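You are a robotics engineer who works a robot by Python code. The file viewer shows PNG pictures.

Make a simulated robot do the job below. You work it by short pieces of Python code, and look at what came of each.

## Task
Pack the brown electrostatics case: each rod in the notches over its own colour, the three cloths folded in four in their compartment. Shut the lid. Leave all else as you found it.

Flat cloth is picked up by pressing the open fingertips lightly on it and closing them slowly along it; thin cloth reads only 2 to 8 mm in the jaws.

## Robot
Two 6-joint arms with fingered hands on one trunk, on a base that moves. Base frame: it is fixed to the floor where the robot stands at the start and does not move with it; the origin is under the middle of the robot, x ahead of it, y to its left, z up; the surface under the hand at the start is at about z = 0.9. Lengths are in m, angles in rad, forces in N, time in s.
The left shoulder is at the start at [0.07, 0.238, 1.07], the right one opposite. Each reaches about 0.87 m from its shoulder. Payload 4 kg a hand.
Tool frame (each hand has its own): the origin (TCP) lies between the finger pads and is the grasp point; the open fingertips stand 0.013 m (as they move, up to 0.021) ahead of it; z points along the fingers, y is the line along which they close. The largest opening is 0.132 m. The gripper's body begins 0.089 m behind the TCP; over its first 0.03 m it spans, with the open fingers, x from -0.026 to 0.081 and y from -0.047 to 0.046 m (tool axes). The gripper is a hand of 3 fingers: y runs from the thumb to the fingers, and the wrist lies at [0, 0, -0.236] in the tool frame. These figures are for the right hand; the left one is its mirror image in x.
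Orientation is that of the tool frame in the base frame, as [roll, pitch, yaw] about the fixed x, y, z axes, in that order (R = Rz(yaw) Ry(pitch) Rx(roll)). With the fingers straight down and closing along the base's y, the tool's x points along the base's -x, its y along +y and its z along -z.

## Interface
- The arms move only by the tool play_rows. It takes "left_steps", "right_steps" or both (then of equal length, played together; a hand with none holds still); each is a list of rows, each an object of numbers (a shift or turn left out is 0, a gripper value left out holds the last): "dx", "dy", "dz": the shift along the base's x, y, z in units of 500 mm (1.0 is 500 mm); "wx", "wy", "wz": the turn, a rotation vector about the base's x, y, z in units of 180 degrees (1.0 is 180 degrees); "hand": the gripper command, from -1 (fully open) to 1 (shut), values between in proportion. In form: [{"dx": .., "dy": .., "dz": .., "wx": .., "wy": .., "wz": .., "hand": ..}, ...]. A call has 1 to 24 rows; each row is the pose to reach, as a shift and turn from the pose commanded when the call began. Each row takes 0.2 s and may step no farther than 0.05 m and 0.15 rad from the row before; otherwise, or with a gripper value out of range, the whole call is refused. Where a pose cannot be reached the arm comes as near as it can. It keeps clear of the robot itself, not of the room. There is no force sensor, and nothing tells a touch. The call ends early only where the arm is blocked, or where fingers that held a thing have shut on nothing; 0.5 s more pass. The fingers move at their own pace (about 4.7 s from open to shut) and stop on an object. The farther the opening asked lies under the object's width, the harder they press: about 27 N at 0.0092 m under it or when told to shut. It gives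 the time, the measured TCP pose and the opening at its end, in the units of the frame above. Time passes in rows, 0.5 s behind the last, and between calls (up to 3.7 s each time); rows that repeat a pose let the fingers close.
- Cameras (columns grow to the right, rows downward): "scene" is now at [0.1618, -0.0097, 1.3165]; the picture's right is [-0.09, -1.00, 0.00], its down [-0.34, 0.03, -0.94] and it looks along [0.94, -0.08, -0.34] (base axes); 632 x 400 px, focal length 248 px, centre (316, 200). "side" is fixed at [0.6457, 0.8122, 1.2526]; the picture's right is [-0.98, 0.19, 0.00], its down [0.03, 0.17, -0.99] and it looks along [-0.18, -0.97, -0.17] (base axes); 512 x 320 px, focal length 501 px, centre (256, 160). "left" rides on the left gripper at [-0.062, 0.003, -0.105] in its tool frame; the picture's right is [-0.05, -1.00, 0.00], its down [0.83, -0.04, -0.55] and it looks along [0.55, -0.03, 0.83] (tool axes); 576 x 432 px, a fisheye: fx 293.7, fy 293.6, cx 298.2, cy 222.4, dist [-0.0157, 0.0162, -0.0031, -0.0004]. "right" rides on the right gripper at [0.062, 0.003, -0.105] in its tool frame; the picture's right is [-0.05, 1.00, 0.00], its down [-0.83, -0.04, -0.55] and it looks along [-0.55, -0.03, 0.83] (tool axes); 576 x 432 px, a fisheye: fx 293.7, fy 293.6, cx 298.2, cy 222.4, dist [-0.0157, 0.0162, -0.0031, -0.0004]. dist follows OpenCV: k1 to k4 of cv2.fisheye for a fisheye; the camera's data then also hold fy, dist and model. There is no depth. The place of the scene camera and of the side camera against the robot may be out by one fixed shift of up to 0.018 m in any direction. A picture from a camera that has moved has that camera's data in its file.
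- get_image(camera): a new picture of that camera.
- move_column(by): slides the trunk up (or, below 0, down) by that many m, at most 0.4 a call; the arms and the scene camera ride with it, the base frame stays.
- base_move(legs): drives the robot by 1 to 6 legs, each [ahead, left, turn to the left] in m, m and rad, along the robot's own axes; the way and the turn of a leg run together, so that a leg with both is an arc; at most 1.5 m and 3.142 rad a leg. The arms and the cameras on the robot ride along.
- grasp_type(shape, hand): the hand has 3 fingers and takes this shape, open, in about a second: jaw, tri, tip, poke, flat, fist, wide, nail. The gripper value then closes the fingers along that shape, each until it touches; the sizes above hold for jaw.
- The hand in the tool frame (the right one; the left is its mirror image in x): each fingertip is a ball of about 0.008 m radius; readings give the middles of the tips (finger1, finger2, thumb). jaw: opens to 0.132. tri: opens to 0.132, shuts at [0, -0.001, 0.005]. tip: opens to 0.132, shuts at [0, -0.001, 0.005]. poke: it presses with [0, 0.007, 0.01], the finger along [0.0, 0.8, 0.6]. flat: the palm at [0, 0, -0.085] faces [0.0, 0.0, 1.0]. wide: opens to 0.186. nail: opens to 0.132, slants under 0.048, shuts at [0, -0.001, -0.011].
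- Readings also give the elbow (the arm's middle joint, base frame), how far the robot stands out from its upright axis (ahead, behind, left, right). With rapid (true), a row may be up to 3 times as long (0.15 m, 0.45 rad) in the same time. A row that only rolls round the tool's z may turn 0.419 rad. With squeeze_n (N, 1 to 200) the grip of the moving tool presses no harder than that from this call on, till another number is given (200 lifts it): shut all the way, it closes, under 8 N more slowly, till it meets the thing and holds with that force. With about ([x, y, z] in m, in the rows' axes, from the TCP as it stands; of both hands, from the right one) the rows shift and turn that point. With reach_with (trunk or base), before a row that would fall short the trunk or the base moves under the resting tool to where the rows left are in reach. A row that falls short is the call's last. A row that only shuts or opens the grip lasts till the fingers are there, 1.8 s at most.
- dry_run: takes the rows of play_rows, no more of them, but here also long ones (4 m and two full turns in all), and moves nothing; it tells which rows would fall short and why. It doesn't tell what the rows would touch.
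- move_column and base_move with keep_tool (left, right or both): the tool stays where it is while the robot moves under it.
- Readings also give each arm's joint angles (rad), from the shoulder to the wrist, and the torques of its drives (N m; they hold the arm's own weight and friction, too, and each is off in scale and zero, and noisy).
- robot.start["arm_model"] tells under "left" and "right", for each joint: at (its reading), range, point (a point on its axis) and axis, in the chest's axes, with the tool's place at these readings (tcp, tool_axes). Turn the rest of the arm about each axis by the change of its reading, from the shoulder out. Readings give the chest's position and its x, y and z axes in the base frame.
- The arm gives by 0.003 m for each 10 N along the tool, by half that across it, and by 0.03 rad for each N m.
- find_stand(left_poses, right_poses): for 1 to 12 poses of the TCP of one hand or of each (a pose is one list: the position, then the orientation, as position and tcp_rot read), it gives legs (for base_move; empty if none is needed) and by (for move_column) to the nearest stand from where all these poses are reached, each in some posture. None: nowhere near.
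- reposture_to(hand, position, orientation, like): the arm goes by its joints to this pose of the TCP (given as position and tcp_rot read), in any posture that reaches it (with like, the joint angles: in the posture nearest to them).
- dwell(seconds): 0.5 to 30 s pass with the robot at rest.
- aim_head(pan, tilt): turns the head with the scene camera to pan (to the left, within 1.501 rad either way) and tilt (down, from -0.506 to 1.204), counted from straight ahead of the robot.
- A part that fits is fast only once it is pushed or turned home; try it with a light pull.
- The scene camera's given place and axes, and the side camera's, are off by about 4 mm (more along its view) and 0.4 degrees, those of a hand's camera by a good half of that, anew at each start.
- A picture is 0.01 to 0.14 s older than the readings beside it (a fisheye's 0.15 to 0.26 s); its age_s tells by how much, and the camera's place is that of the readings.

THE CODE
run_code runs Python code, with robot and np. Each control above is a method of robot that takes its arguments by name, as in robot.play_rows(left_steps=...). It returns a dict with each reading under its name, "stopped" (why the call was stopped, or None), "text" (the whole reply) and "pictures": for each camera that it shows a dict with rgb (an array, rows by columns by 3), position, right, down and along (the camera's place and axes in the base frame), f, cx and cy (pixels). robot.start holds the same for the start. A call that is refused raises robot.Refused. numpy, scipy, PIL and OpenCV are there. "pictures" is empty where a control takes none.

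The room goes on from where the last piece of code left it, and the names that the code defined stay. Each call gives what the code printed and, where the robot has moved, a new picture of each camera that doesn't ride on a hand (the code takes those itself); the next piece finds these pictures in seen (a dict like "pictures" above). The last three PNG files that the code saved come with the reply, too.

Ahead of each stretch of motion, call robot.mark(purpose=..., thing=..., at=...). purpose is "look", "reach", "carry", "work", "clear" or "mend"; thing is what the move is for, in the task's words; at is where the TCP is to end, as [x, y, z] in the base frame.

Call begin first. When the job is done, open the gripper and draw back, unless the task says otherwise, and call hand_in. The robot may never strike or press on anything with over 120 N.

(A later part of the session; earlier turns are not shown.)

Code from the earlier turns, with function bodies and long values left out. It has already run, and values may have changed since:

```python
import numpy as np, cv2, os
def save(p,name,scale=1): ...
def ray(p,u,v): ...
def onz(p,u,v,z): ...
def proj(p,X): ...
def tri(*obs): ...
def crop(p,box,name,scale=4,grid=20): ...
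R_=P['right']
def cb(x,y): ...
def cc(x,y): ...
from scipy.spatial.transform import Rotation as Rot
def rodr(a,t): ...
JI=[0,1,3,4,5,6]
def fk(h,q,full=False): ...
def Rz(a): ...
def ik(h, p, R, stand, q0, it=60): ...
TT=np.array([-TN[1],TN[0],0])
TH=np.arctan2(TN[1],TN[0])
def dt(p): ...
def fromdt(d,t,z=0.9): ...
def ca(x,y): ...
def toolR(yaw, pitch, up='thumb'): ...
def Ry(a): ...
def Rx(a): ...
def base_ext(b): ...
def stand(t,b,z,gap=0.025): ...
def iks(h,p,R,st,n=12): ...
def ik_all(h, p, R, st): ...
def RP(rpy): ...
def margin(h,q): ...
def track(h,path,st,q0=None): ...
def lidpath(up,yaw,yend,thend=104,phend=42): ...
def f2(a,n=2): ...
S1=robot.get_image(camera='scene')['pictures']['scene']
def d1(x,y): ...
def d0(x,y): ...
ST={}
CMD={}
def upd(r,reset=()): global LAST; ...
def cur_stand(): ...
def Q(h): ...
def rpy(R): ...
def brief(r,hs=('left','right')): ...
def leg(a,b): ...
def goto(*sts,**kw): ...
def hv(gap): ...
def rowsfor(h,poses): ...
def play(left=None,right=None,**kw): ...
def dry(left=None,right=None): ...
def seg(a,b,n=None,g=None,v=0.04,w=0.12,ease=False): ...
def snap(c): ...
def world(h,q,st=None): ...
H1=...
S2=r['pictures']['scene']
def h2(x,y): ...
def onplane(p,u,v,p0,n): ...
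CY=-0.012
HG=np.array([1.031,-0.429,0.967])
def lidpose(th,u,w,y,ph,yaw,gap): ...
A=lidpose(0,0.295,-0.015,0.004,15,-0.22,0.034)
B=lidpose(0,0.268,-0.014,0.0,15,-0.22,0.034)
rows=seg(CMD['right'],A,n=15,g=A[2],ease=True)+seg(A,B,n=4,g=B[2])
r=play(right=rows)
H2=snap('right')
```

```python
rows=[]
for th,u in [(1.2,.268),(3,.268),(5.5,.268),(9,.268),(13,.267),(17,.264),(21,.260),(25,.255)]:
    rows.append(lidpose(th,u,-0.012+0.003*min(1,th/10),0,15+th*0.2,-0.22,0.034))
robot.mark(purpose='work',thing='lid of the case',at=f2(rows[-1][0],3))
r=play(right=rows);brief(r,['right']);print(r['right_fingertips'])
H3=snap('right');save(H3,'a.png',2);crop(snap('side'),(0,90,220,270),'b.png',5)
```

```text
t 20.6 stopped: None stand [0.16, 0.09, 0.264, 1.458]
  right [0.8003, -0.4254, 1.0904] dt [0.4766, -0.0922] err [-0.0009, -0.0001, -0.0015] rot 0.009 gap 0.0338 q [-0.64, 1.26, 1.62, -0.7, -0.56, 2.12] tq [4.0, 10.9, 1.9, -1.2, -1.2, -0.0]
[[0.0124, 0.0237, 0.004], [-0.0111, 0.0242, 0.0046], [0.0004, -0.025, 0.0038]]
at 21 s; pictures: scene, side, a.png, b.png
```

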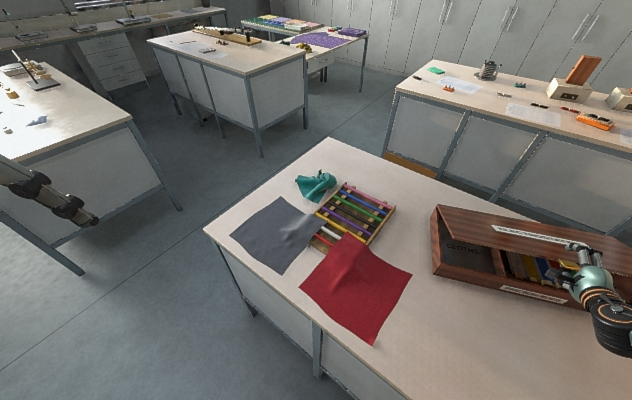

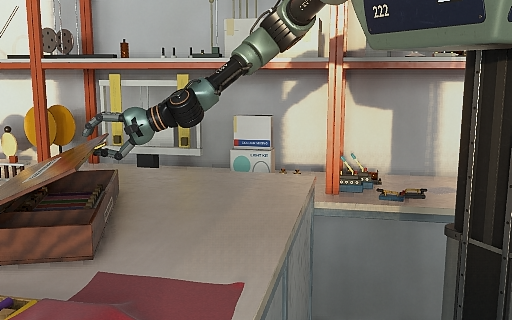

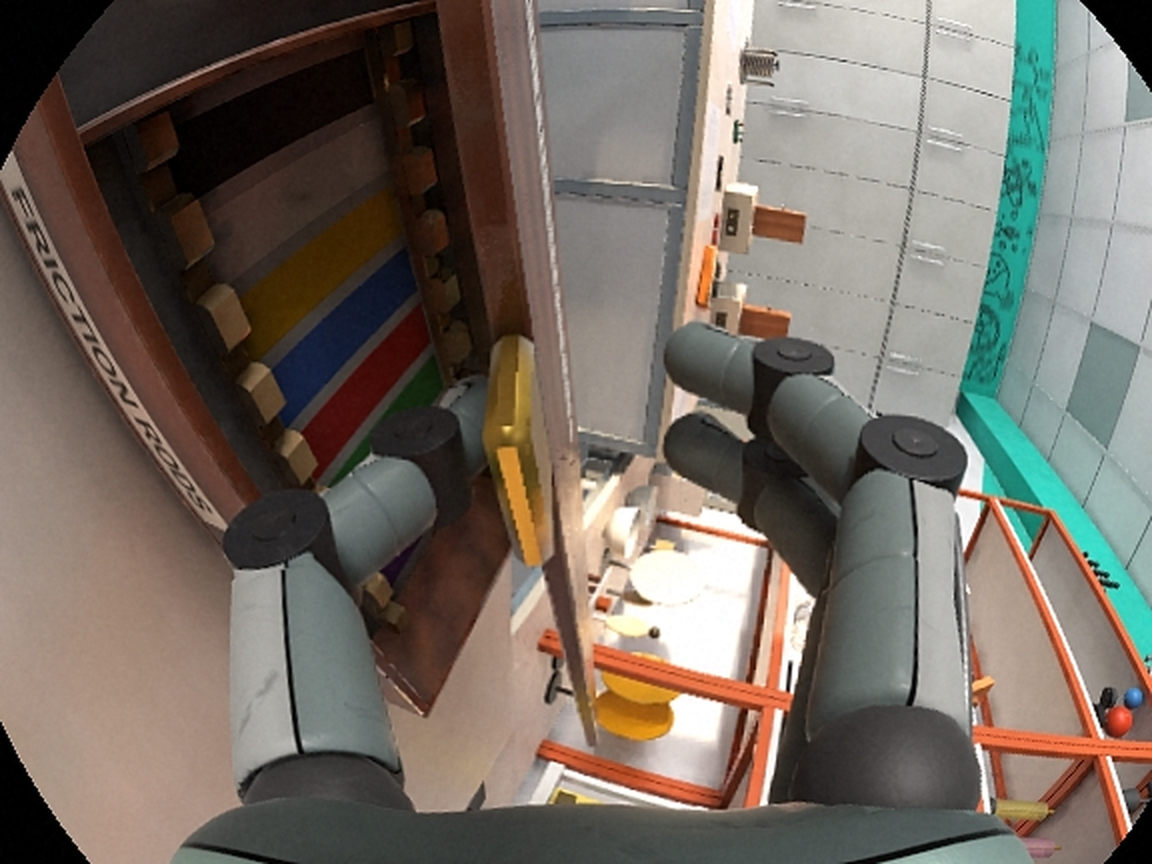

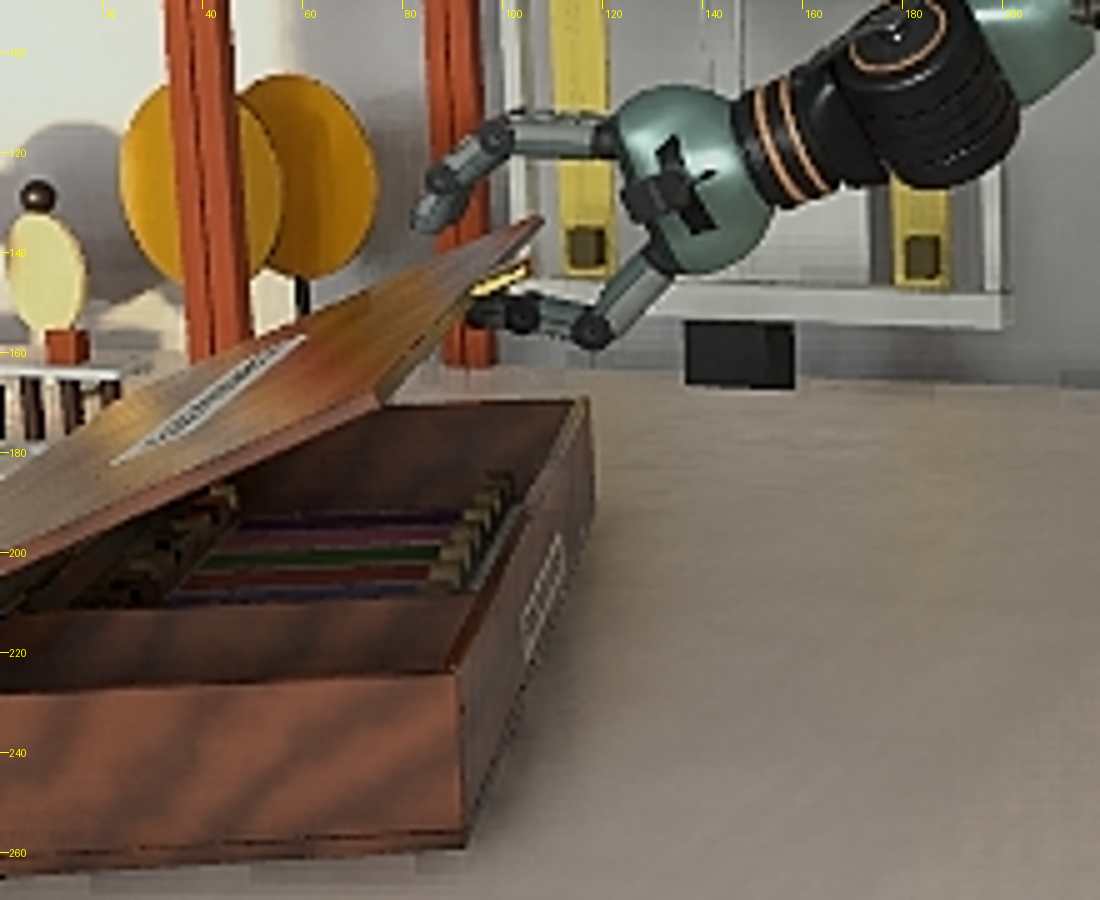

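```python
def lidtab(th):
    u=np.interp(th,[25,31,50,86,105],[.255,.234,.218,.198,.194])
    y=np.interp(th,[25,31,80,105],[0,.008,.225,.225])
    ph=np.interp(th,[25,86,105],[20,40,44])
    gap=np.interp(th,[25,50,86,105],[.034,.034,.044,.050])
    yaw=np.interp(th,[25,86],[-.22,-.28])
    return lidpose(th,u,-0.009,y,ph,yaw,gap)
rows=[lidtab(t) for t in [27.5,31,35,39,43,47,51,55,59,63,67,71,75,79,82,85,87]]
T=track('right',[x[:2] for x in rows+[lidtab(t) for t in(92,97,102)]],cur_stand(),Q('right'))
for m,Qs in T: print(m);print(np.round(Qs[:,JI],2))
print(dry(right=rows))
```

```text
every row is in reach
right fingertips at the last pose, as now bent (base frame): [[1.053, -0.193, 1.203], [1.048, -0.216, 1.207], [1.018, -0.204, 1.168]]
at 21 s; pictures: scene, side
```

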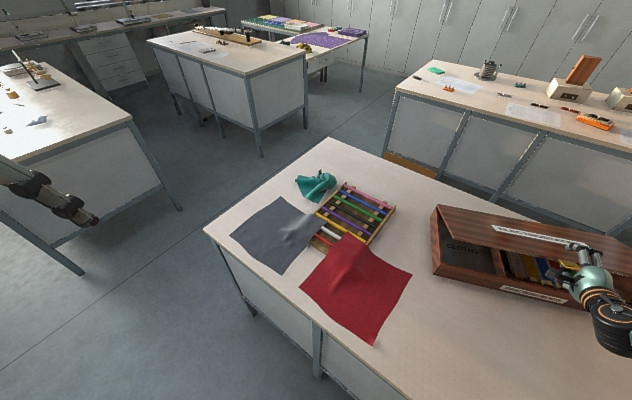

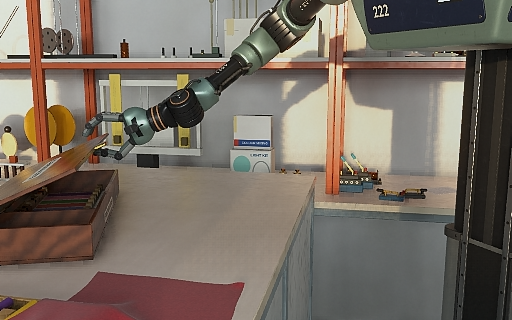

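```python
for t in (27.5,35,47,59,71,79,87,92,97,102):
    p,R,g=lidtab(t);print(t,[f2(q[JI]) for q in ik_all('right',p,R,cur_stand()) if q[5]<0])
robot.mark(purpose='work',thing='lid of the case',at=f2(rows[-1][0],3))
r=play(right=rows);brief(r,['right']);print(r['right_fingertips'])
H4=snap('right');save(H4,'a.png',2);crop(snap('scene'),(400,120,632,330),'b.png',5)
```

```text
27.5 [[-0.56, 1.23, 1.6, -0.6, -0.52, 1.97]]
35 [[-0.38, 1.16, 1.62, -0.25, -0.53, 1.51], [-1.11, 1.98, 1.62, -0.45, -0.84, 2.7]]
47 [[-0.07, 0.97, 1.66, 0.09, -0.73, 0.9], [-1.04, 2.17, 1.66, -0.15, -0.78, 2.58]]
59 [[0.23, 0.72, 1.6, 0.11, -0.96, 0.55], [-1.05, 2.42, 1.6, 0.15, -0.67, 2.54]]
71 [[0.5, 0.49, 1.43, -0.02, -1.08, 0.36]]
79 [[0.66, 0.37, 1.26, -0.13, -1.1, 0.31]]
87 [[0.81, 0.33, 1.04, -0.17, -1.06, 0.27]]
92 [[0.91, 0.31, 0.87, -0.19, -1.0, 0.26]]
97 [[1.04, 0.3, 0.65, -0.23, -0.91, 0.26]]
102 []
t 24.5 stopped: None stand [0.161, 0.092, 0.264, 1.458]
  right [1.0309, -0.2019, 1.1899] dt [0.6059, 0.2017] err [-0.0003, 0.0008, -0.0] rot 0.005 gap 0.044 q [0.81, 0.33, 1.05, -0.16, -1.07, 0.27] tq [12.3, 3.2, 8.0, -0.0, 1.2, 0.0]
[[0.0123, 0.0304, 0.005], [-0.0123, 0.0296, 0.0049], [0.0003, -0.031, 0.0042]]
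at 24 s; pictures: scene, side, a.png, b.png
```

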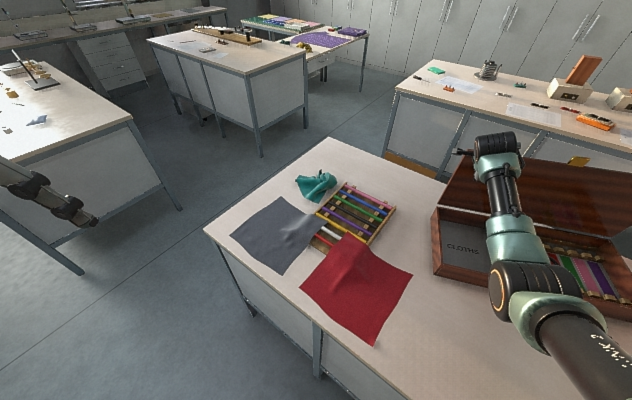

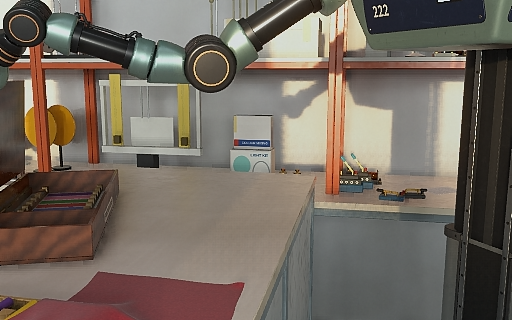

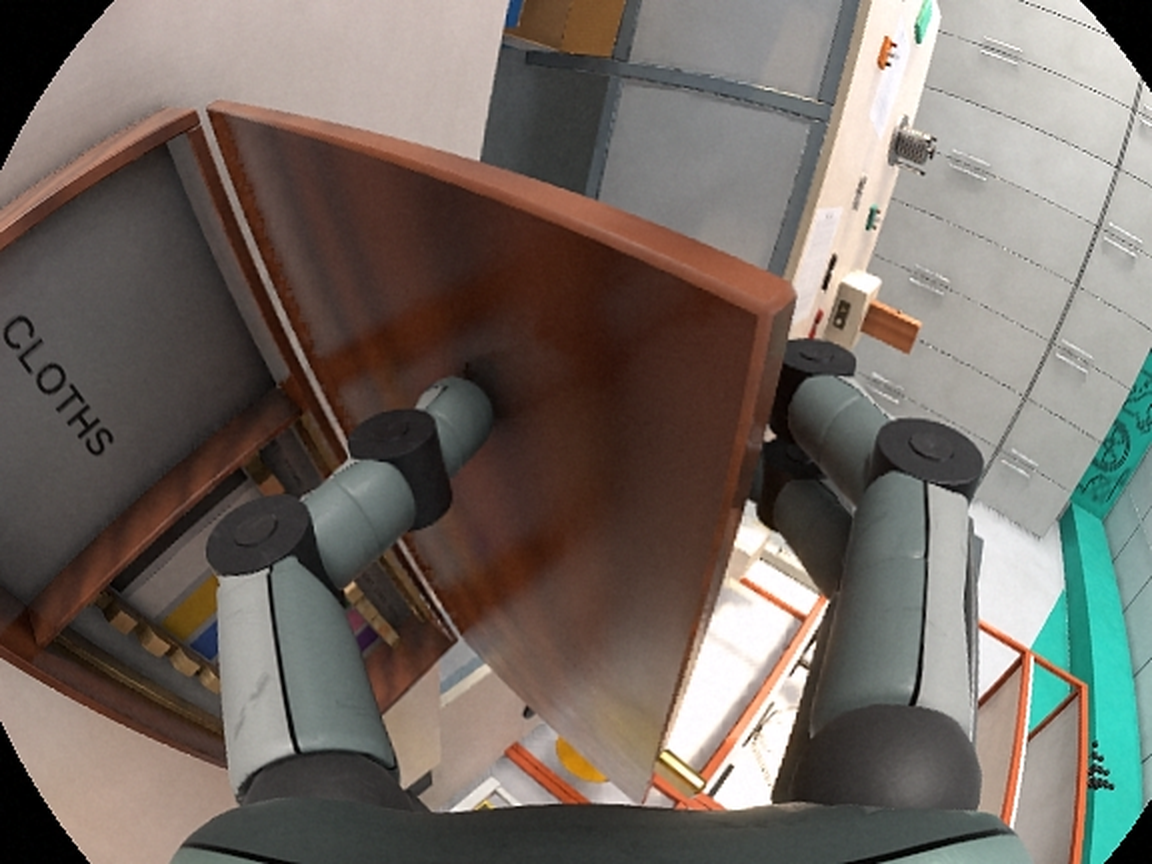

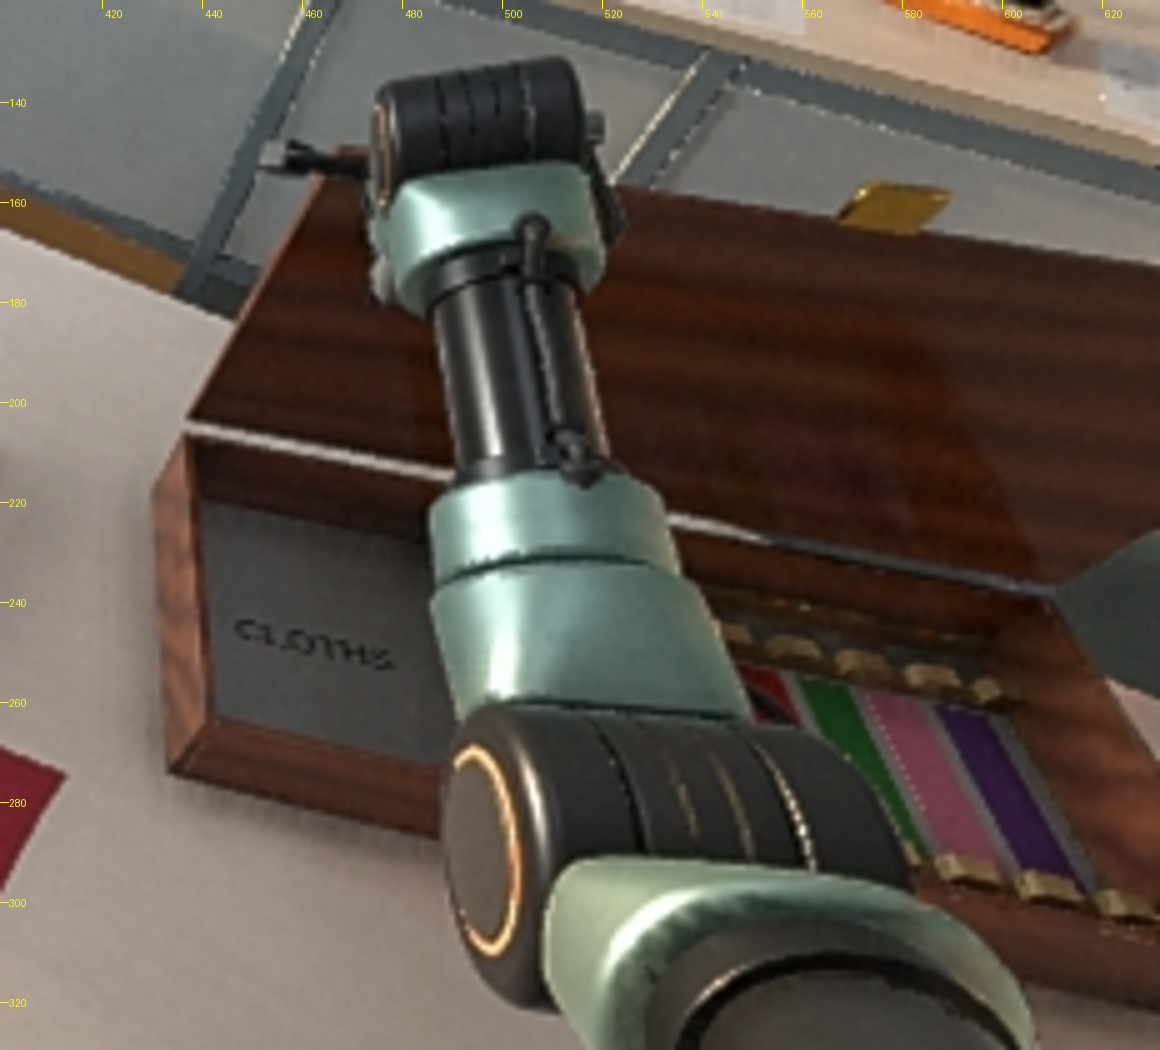

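```python
rows=[lidpose(th,u,-0.009,0.225,ph,-0.28,gap) for th,u,ph,gap in [(89,.198,40.5,.047),(91,.198,40.5,.050),(93,.197,40.5,.054),(94.5,.196,40.5,.057),(96,.195,40.5,.060),(96.5,.195,40.5,.060)]]
print(dry(right=rows))
r=play(right=rows);brief(r,['right']);print(r['right_fingertips'])
H5=snap('right');save(H5,'a.png',2)
```

```text
every row is in reach
right fingertips at the last pose, as now bent (base frame): [[1.095, -0.193, 1.211], [1.09, -0.216, 1.215], [1.052, -0.204, 1.167]]
t 26.2 stopped: None stand [0.161, 0.092, 0.264, 1.458]
  right [1.0692, -0.2021, 1.1941] dt [0.6415, 0.216] err [0.0003, 0.001, 0.0006] rot 0.002 gap 0.0622 q [1.0, 0.31, 0.71, -0.22, -0.92, 0.27] tq [13.3, 2.5, 8.2, -0.2, 1.0, 0.0]
[[0.0121, 0.0378, 0.005], [-0.0118, 0.038, 0.0055], [-0.0004, -0.0422, 0.0043]]
at 26 s; pictures: scene, side, a.png
```

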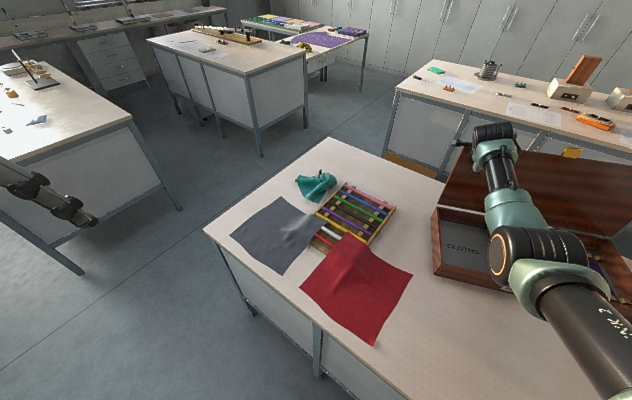

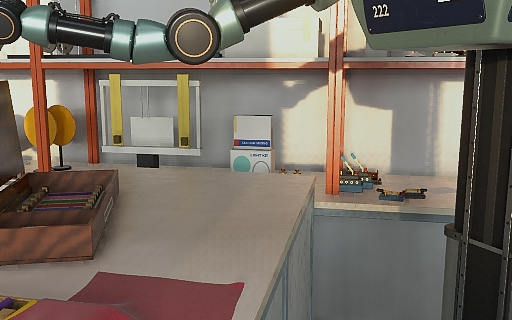

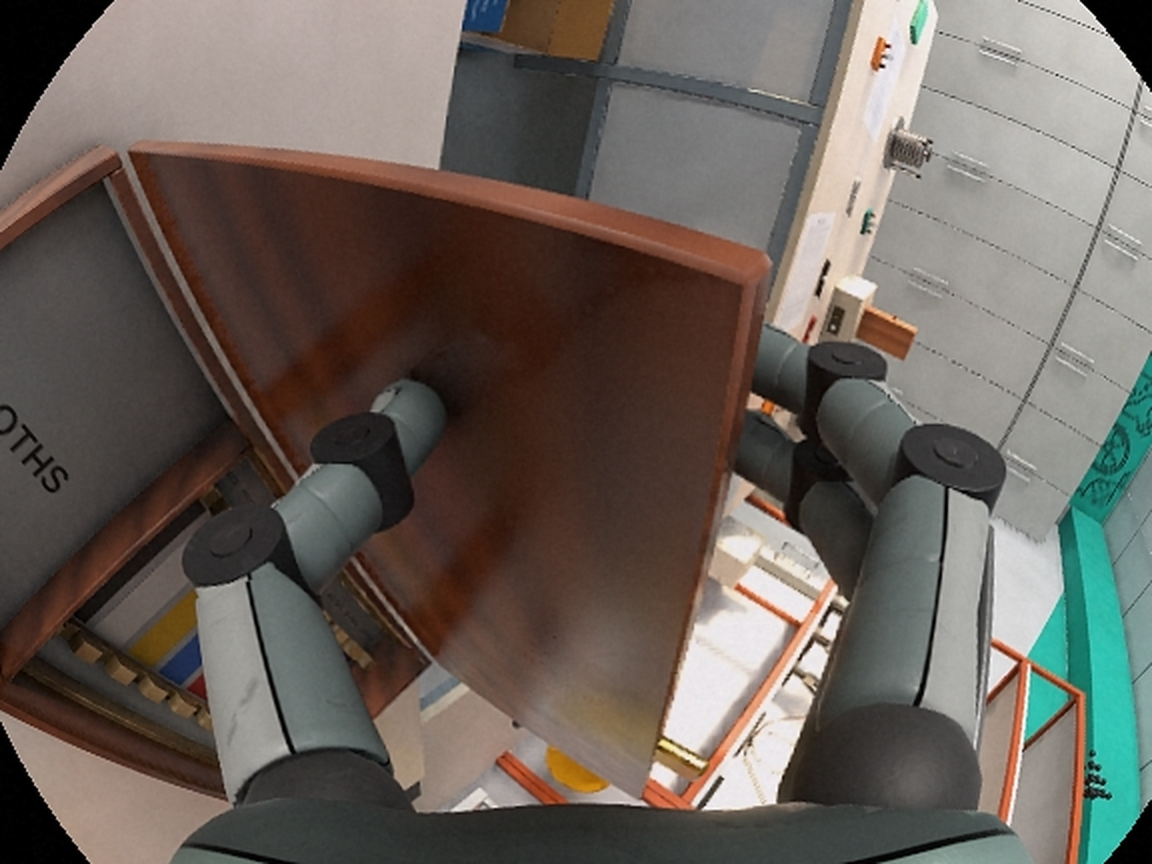

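```python
S3=seen['scene']
print('body BL top corner',tri((H4,*h2(197,112)),(H5,*h2(115,150)),(S3,436.8,206.5)))
for H,a,b in ((H4,(210,110),(760,315)),(H5,(131,153),(745,285))):
  for yy in (-0.145,-0.15):
    p=onplane(H,*h2(*a),[0,yy,0],np.array([0.012,1,0]));p=onplane(H,*h2(*a),[1.04,yy,0],np.array([0.012,1,0]));q=onplane(H,*h2(*b),[1.04,yy,0],np.array([0.012,1,0]))
    print(p,q,np.linalg.norm(q-p),np.degrees(np.arctan2(q[2]-p[2],-(q[0]-p[0]))))
print(ST['right'][0]+ST['right'][1]@np.array(LAST['right_fingertips'][2]))
crop(S3,(420,120,632,330),'b.png',5)
```

```text
body BL top corner (array([ 1.0324, -0.1485,  0.9677]), [array([-1.1, -2.7]), array([ 0.7, -0.7]), array([0.9, 0.2])])
[ 1.0238 -0.1448  1.027 ] [ 1.0088 -0.1446  1.2306] 0.20416544022739386 85.79294721866074
[ 1.0327 -0.1499  0.991 ] [ 1.0153 -0.1497  1.228 ] 0.2376844189613037 85.79294721866073
[ 1.031  -0.1449  1.0307] [ 1.051  -0.1451  1.2311] 0.2013610052349509 95.72207695996924
[ 1.0347 -0.1499  0.995 ] [ 1.058  -0.1502  1.2279] 0.23403378020589824 95.72207695996924
[ 1.0448 -0.2036  1.1594]
at 26 s; pictures: b.png
```

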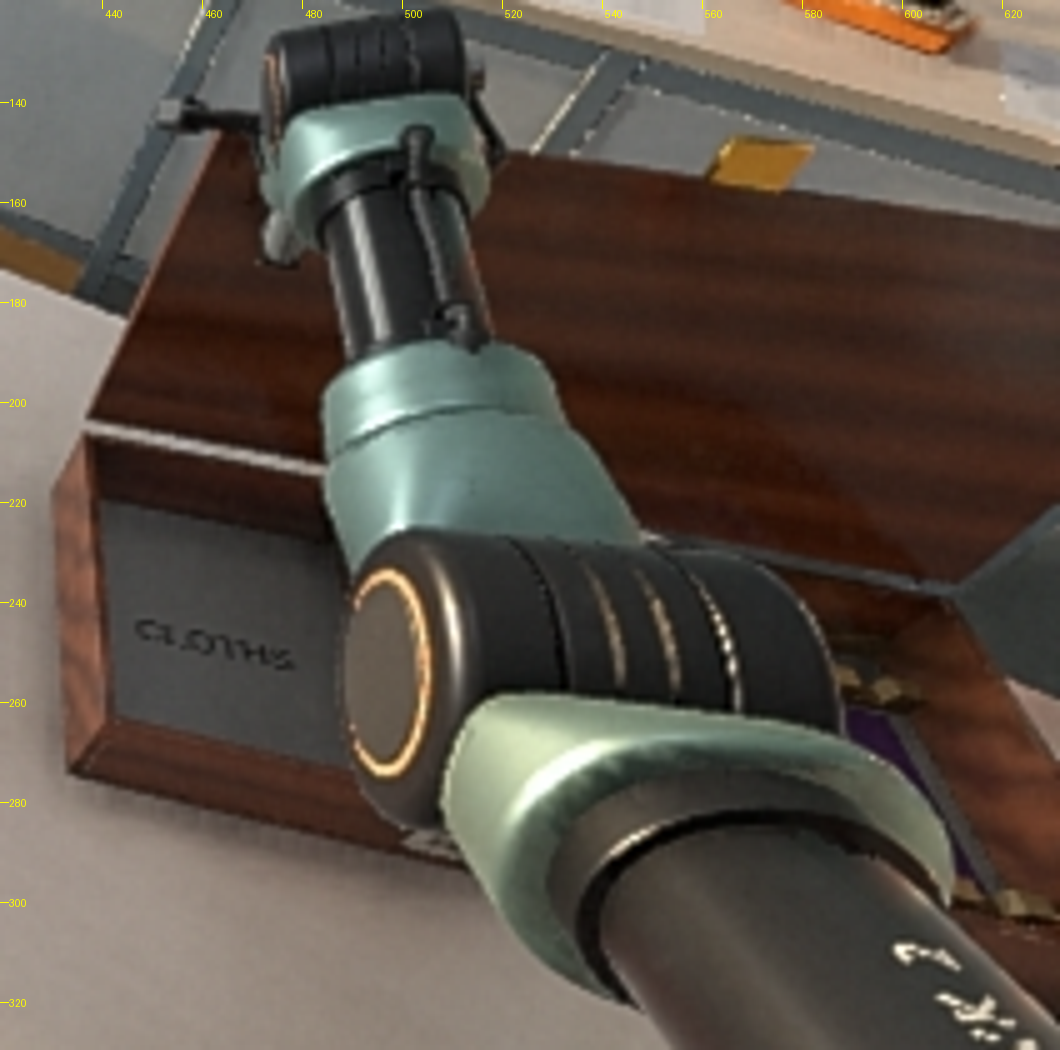

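```python
from scipy.interpolate import PchipInterpolator
def Rv(psi,tilt=None):
    y=np.array([np.cos(psi),np.sin(psi),0]);z=np.array([0,0,-1.]);R=np.c_[np.cross(y,z),y,z]
    return R if tilt is None else Rot.from_rotvec(tilt).as_matrix()@R
def flow(wps,v=0.042,w=0.13,g=None,n=None,e0=True,e1=True):
    """smooth rows through waypoints (p,R[,hand]); first is where the hand is"""
    Ps=np.array([x[0] for x in wps],float);Rs=[x[1] for x in wps]
    Rm=Rs[len(Rs)//2];rv=np.array([Rot.from_matrix(R@Rm.T).as_rotvec() for R in Rs])
    L=[max(np.linalg.norm(Ps[i+1]-Ps[i])/v,Rot.from_matrix(Rs[i+1]@Rs[i].T).magnitude()/w,1e-3) for i in range(len(wps)-1)]
    s=np.r_[0,np.cumsum(L)];f=PchipInterpolator(s,np.c_[Ps,rv])
    ss=np.linspace(0,s[-1],400);X=f(ss);RR=Rot.from_rotvec(X[:,3:])
    dl=np.maximum(np.linalg.norm(np.diff(X[:,:3],axis=0),axis=1)/v,(RR[1:]*RR[:-1].inv()).magnitude()/w)+1e-9
    l=np.r_[0,np.cumsum(dl)]
    N=max(int(np.ceil(l[-1]+0.6*e0+0.6*e1)),1) if n is None else n
    wt=np.ones(N)
    if N>=3:
        if e0: wt[0]=0.5; wt[1]*=0.9
        if e1: wt[-1]=0.5; wt[-2]*=0.9
    out=[]
    for c in np.cumsum(wt)/wt.sum()*l[-1]:
        si=np.interp(c,l,ss);x=f(si);k=min(np.searchsorted(s,si-1e-9),len(wps)-1)
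        gg=wps[k][2] if len(wps[k])>2 and wps[k][2] is not None else g
        out.append((x[:3],Rot.from_rotvec(x[3:]).as_matrix()@Rm,gg))
    return out
def check(h,rows,st=None,q0=None,verbose=True):
    st=st or cur_stand();q=Q(h) if q0 is None else q0;mm=9;mj=0;worst=None
    for i,x in enumerate(rows):
        s=ik_all(h,x[0],x[1],st)
        if not s:
            if verbose: print(h,'row',i,'no ik',f2(x[0],3))
            return None
        qn=min(s,key=lambda o:np.abs(o-q).max());mj=max(mj,np.abs(qn-q).max());q=qn
        if margin(h,q)<mm: mm=margin(h,q);worst=(i,f2(q[JI]))
    if verbose: print(h,len(rows),'rows, margin',round(mm,2),worst,'max step',round(mj,2),'end',f2(q[JI]))
    return q
p0,R0=CMD['right']
wps=[(p0,R0),(p0+[-0.002,0,0.02],R0),(p0+[-0.004,0,0.048],R0),(p0+[-0.05,0,0.065],Ry(0.08)@R0),(np.array([0.82,-0.20,1.20]),Rv(-0.1,[0,-0.25,0]))]
rows=flow(wps,v=0.03,g=hv(0.06));check('right',rows)
robot.mark(purpose='clear',thing='lid of the case',at=f2(rows[-1][0],3))
r=play(right=rows);brief(r,['right'])
H6=snap('right');save(H6,'a.png',2)
```

```text
right 12 rows, margin 0.05 (11, [0.58, 0.65, 1.63, 0.6, -1.96, 0.37]) max step 0.16 end [0.58, 0.65, 1.63, 0.6, -1.96, 0.37]
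t 29.1 stopped: None stand [0.161, 0.091, 0.264, 1.458]
  right [0.8204, -0.1995, 1.1996] dt [0.4101, 0.1246] err [0.0004, 0.0005, -0.0004] rot 0.004 gap 0.0593 q [0.58, 0.65, 1.64, 0.6, -1.96, 0.38] tq [9.4, 5.7, 4.7, -0.0, 0.2, -0.0]
at 29 s; pictures: scene, side, a.png
```

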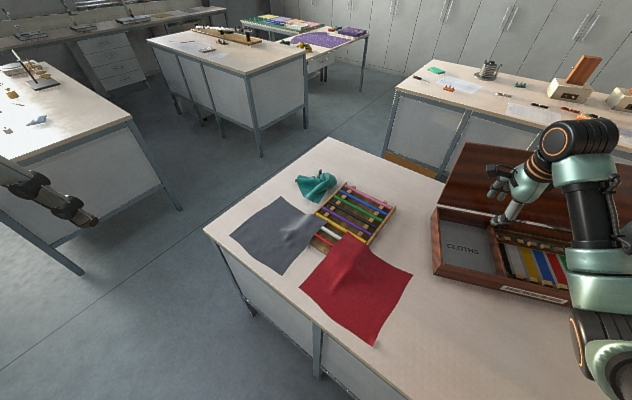

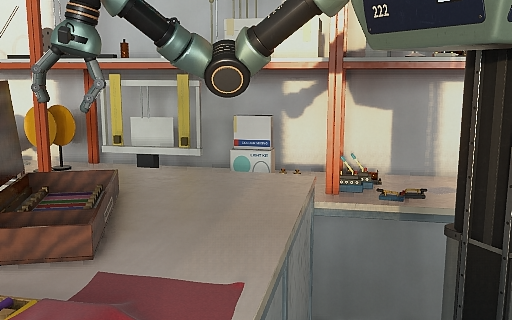

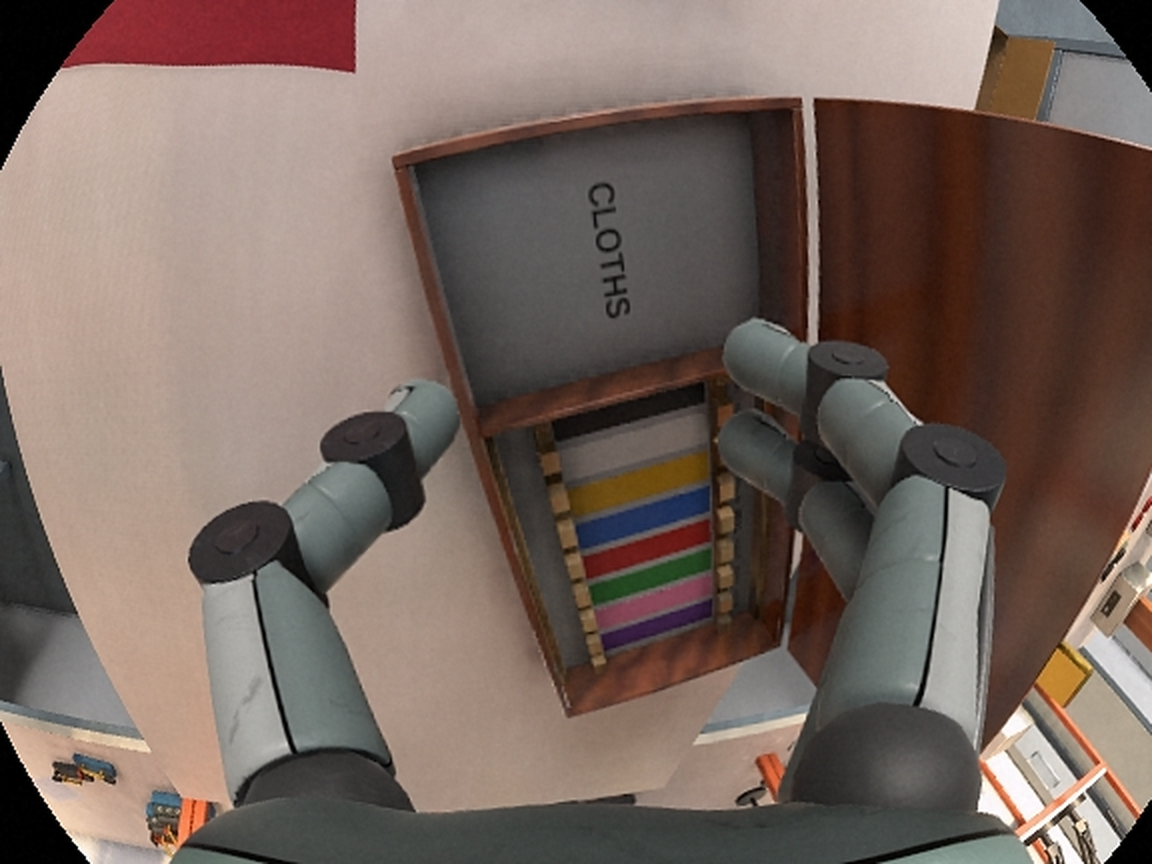

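```python
S4=seen['scene'];SD4=seen['side']
crop(H6,(180,30,420,370),'a.png',4);crop(S4,(210,160,430,360),'b.png',6)
print('FL top',tri((H6,*h2(393,157)),(R_,*h2(810,728))))
print('BL top',tri((H6,*h2(801,97)),(H4,*h2(197,111)),(H5,*h2(115,149))))
print('FR top',tri((H6,*h2(570,717)),(H3,*h2(427,716))))
print('r3',tri((H6,*h2(355,72)),(SD4,98,271)),tri((H6,*h2(355,72)),(S4,412.5,274.5)))
```

```text
FL top (array([ 0.7742, -0.1499,  0.9603]), [array([2.4, 3.6]), array([ 2.3, -0.6])])
BL top (array([ 1.0337, -0.1498,  0.9544]), [array([1.1, 2. ]), array([-2.8, -1.7]), array([ 0.7, -0.6])])
FR top (array([ 0.7715, -0.6665,  0.98  ]), [array([-0.4,  1.1]), array([-1. , -1.8])])
r3 (array([ 0.7614, -0.0814,  0.9018]), [array([ 4.2, -1.9]), array([ 3.3, -0.7])]) (array([ 0.7582, -0.0784,  0.9036]), [array([ 1.1, -3.4]), array([1.3, 1. ])])
at 29 s; pictures: a.png, b.png
```

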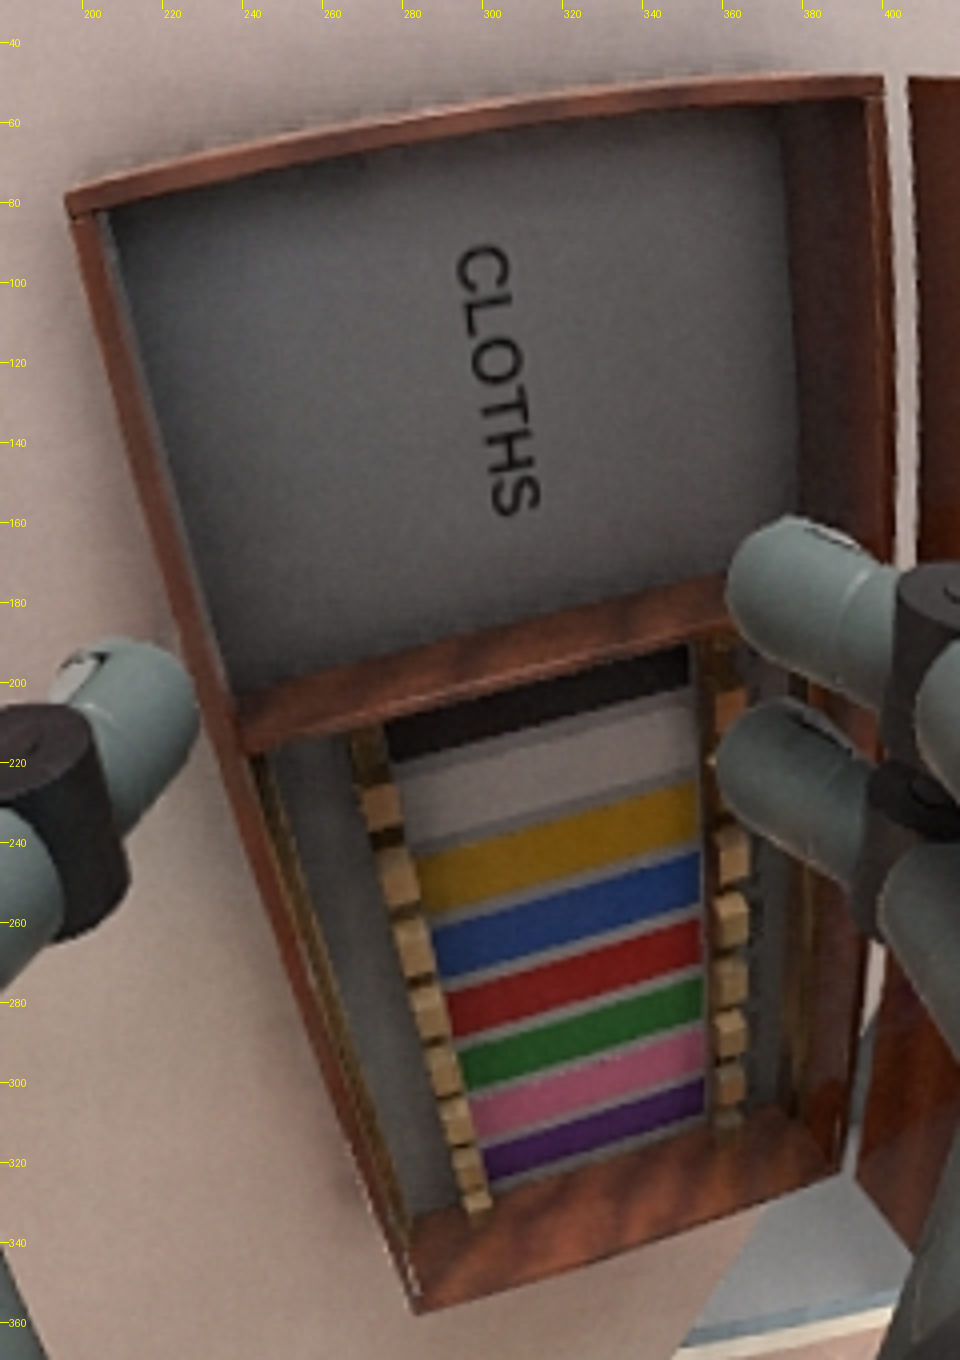

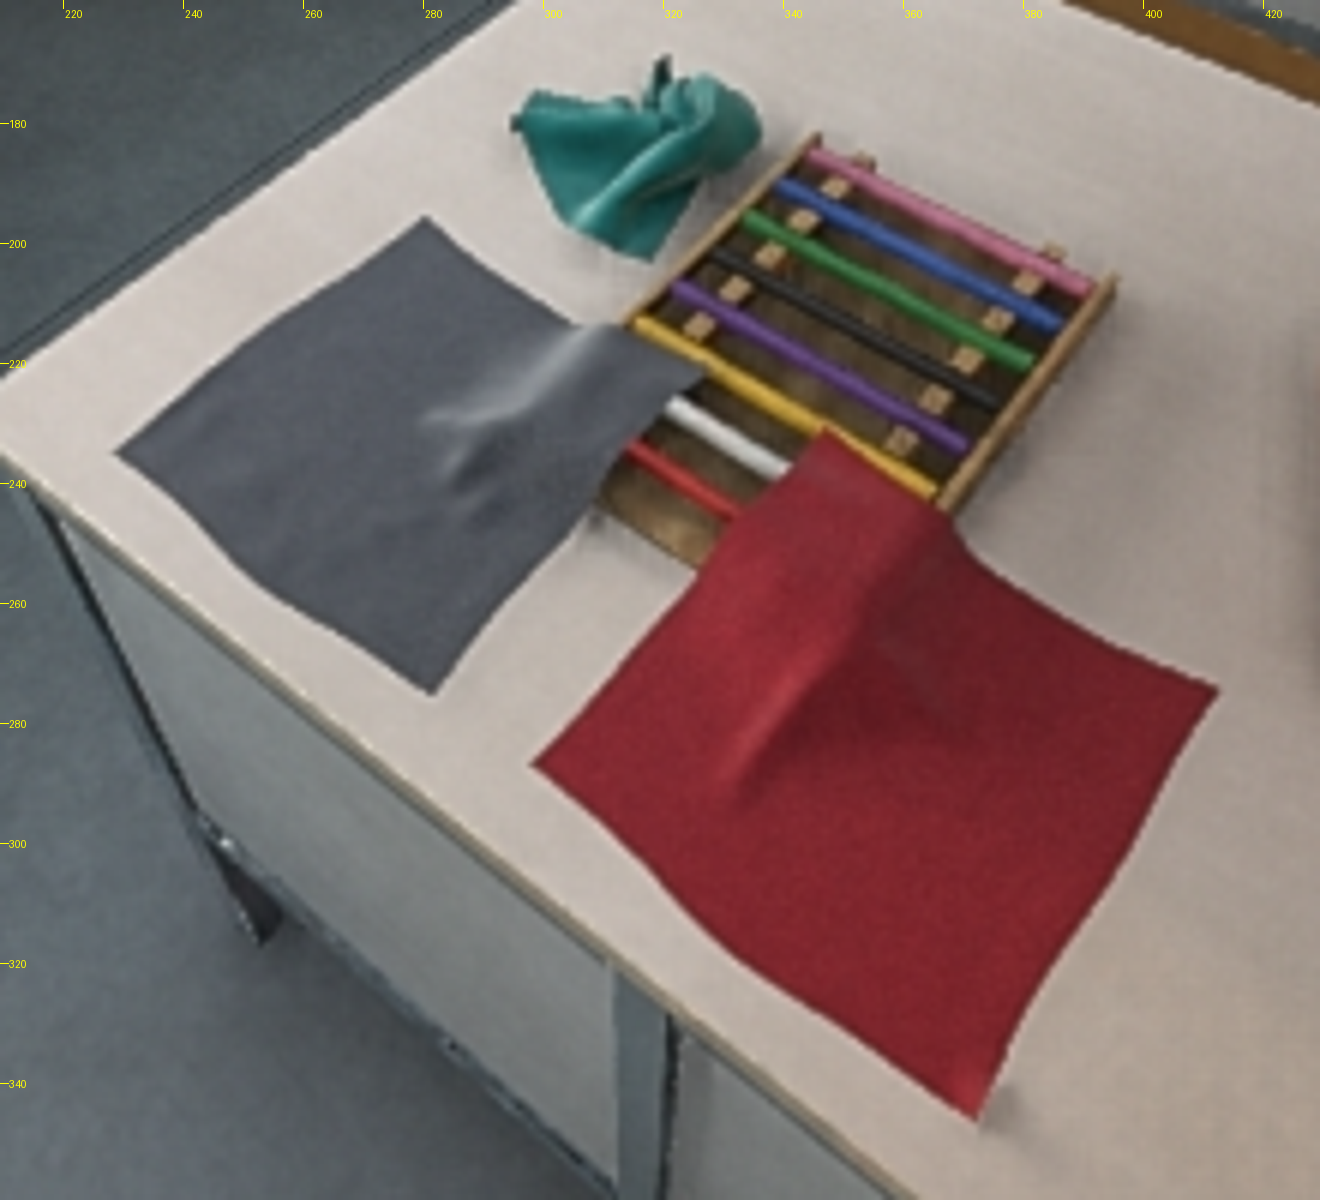

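```python
def stand_dt(d,t,b=0,z=None):
    p=fromdt(d,t);return (p[0],p[1],TH+b,cur_stand()[3] if z is None else z)
def rel(x,y,z,st=None):
    st=st or cur_stand();return np.array([st[0],st[1],0])+Rz(st[2])@[x,y,z]
robot.mark(purpose='reach',thing='red cloth',at=f2(fromdt(0.18,0.245,0.915),3))
r=goto(stand_dt(-0.335,0.355));brief(r)
pl=rel(0.50,0.20,1.08);Rl=Rv(TH)
sol=ik_all('left',pl,Rl,cur_stand());print([f2(q[JI]) for q in sol])
qg=min(sol,key=lambda q:abs(q[4])+abs(q[6])+q[1])
for s in np.linspace(0,1,9):
    x,R,pts=world('left',Q('left')*(1-s)+qg*s);print(f2(x,3),f2(dt(x)),'elbow',f2(pts[2]),'wrist',f2(pts[4]))
```

```text
t 31.8 stopped: None stand [0.219, 0.295, -0.394, 1.458]
  left [0.632, 0.4772, 1.4492] dt [-0.0196, 0.6803] err [0.0, 0.0, 0.0] rot 0.0 gap 0.1319 q [0.34, 2.56, 2.19, -0.56, 1.38, -1.24] tq [2.7, 5.1, -4.9, -0.1, 0.1, 0.0]
  right [0.5632, -0.3381, 1.2001] dt [0.2241, -0.1008] err [0.0, 0.0, 0.0] rot 0.0 gap 0.0593 q [0.58, 0.65, 1.64, 0.6, -1.96, 0.38] tq [8.7, 6.5, 5.2, 0.1, 0.1, 0.1]
[]
Traceback (most recent call last):
  File "code23", line 10, in <module>
    qg=min(sol,key=lambda q:abs(q[4])+abs(q[6])+q[1])
ValueError: min() iterable argument is empty
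at 32 s; pictures: scene, side
```

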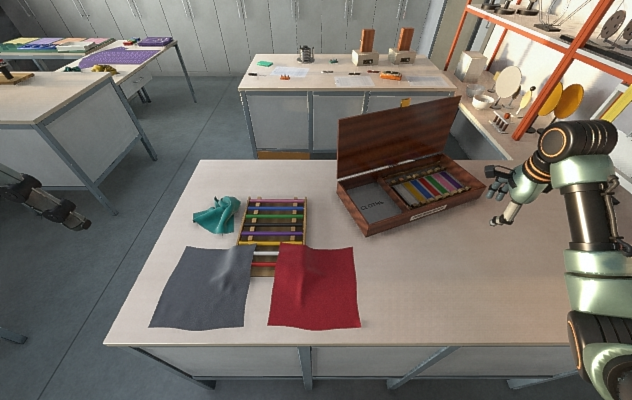

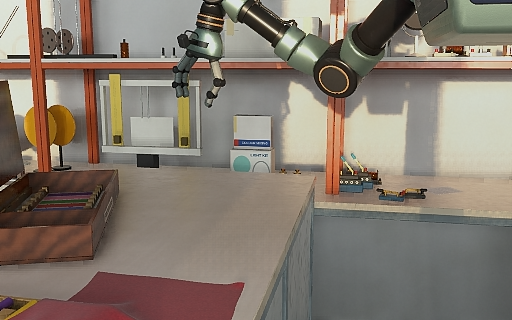

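```python
def best(h,p,R,st=None):
    s=[q for q in ik_all(h,p,R,st or cur_stand()) if q[5]<0 and q[1]<np.pi/2]
    return max([margin(h,q) for q in s]) if s else -1
for zc in (1.458,1.49):
  st=cur_stand()[:3]+(zc,)
  for tilt in (0,0.25):
    print('chest',zc,'tilt',tilt)
    for z in (1.10,1.06,1.02,0.97,0.913):
        print(z,[round(float(best('left',rel(x,0.115,z),Rv(TH,-tilt*TT),st)),2) for x in np.arange(0.38,0.72,0.04)])
S5=snap('scene');crop(S5,(130,180,390,350),'a.png',5)
```

```text
chest 1.458 tilt 0
1.1 [-1.0, -1.0, -1.0, -1.0, -1.0, 0.02, 0.12, 0.19, -1.0]
1.06 [-1.0, -1.0, -1.0, 0.01, 0.05, 0.12, 0.16, 0.19, -1.0]
1.02 [-1.0, -1.0, -1.0, 0.04, 0.1, 0.14, 0.17, 0.11, -1.0]
0.97 [-1.0, -1.0, 0.02, 0.08, 0.12, 0.16, 0.19, -1.0, -1.0]
0.913 [-1.0, 0.03, 0.08, 0.12, 0.15, 0.18, -1.0, -1.0, -1.0]
chest 1.458 tilt 0.25
1.1 [-1.0, -1.0, -1.0, -1.0, -1.0, 0.03, 0.09, 0.14, 0.17]
1.06 [-1.0, -1.0, -1.0, -1.0, -1.0, 0.05, 0.1, 0.15, 0.18]
1.02 [-1.0, -1.0, -1.0, -1.0, 0.02, 0.08, 0.12, 0.16, 0.19]
0.97 [-1.0, -1.0, -1.0, 0.0, 0.06, 0.11, 0.14, 0.18, -1.0]
0.913 [-1.0, -1.0, 0.01, 0.06, 0.1, 0.14, 0.17, 0.2, -1.0]
chest 1.49 tilt 0
1.1 [-1.0, -1.0, -1.0, -1.0, 0.03, 0.1, 0.16, 0.19, -1.0]
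1.06 [-1.0, -1.0, -1.0, 0.04, 0.09, 0.13, 0.17, 0.19, -1.0]
1.02 [-1.0, -1.0, 0.01, 0.06, 0.11, 0.15, 0.18, -1.0, -1.0]
0.97 [-1.0, 0.0, 0.05, 0.1, 0.14, 0.17, 0.2, -1.0, -1.0]
0.913 [0.02, 0.06, 0.1, 0.14, 0.17, 0.2, -1.0, -1.0, -1.0]
chest 1.49 tilt 0.25
1.1 [-1.0, -1.0, -1.0, -1.0, -1.0, 0.05, 0.1, 0.14, 0.18]
1.06 [-1.0, -1.0, -1.0, -1.0, 0.01, 0.07, 0.12, 0.16, 0.19]
1.02 [-1.0, -1.0, -1.0, -1.0, 0.04, 0.09, 0.14, 0.17, 0.2]
0.97 [-1.0, -1.0, -1.0, 0.04, 0.08, 0.12, 0.16, 0.19, -1.0]
0.913 [-1.0, 0.01, 0.05, 0.09, 0.13, 0.16, 0.19, -1.0, -1.0]
at 32 s; pictures: a.png
```

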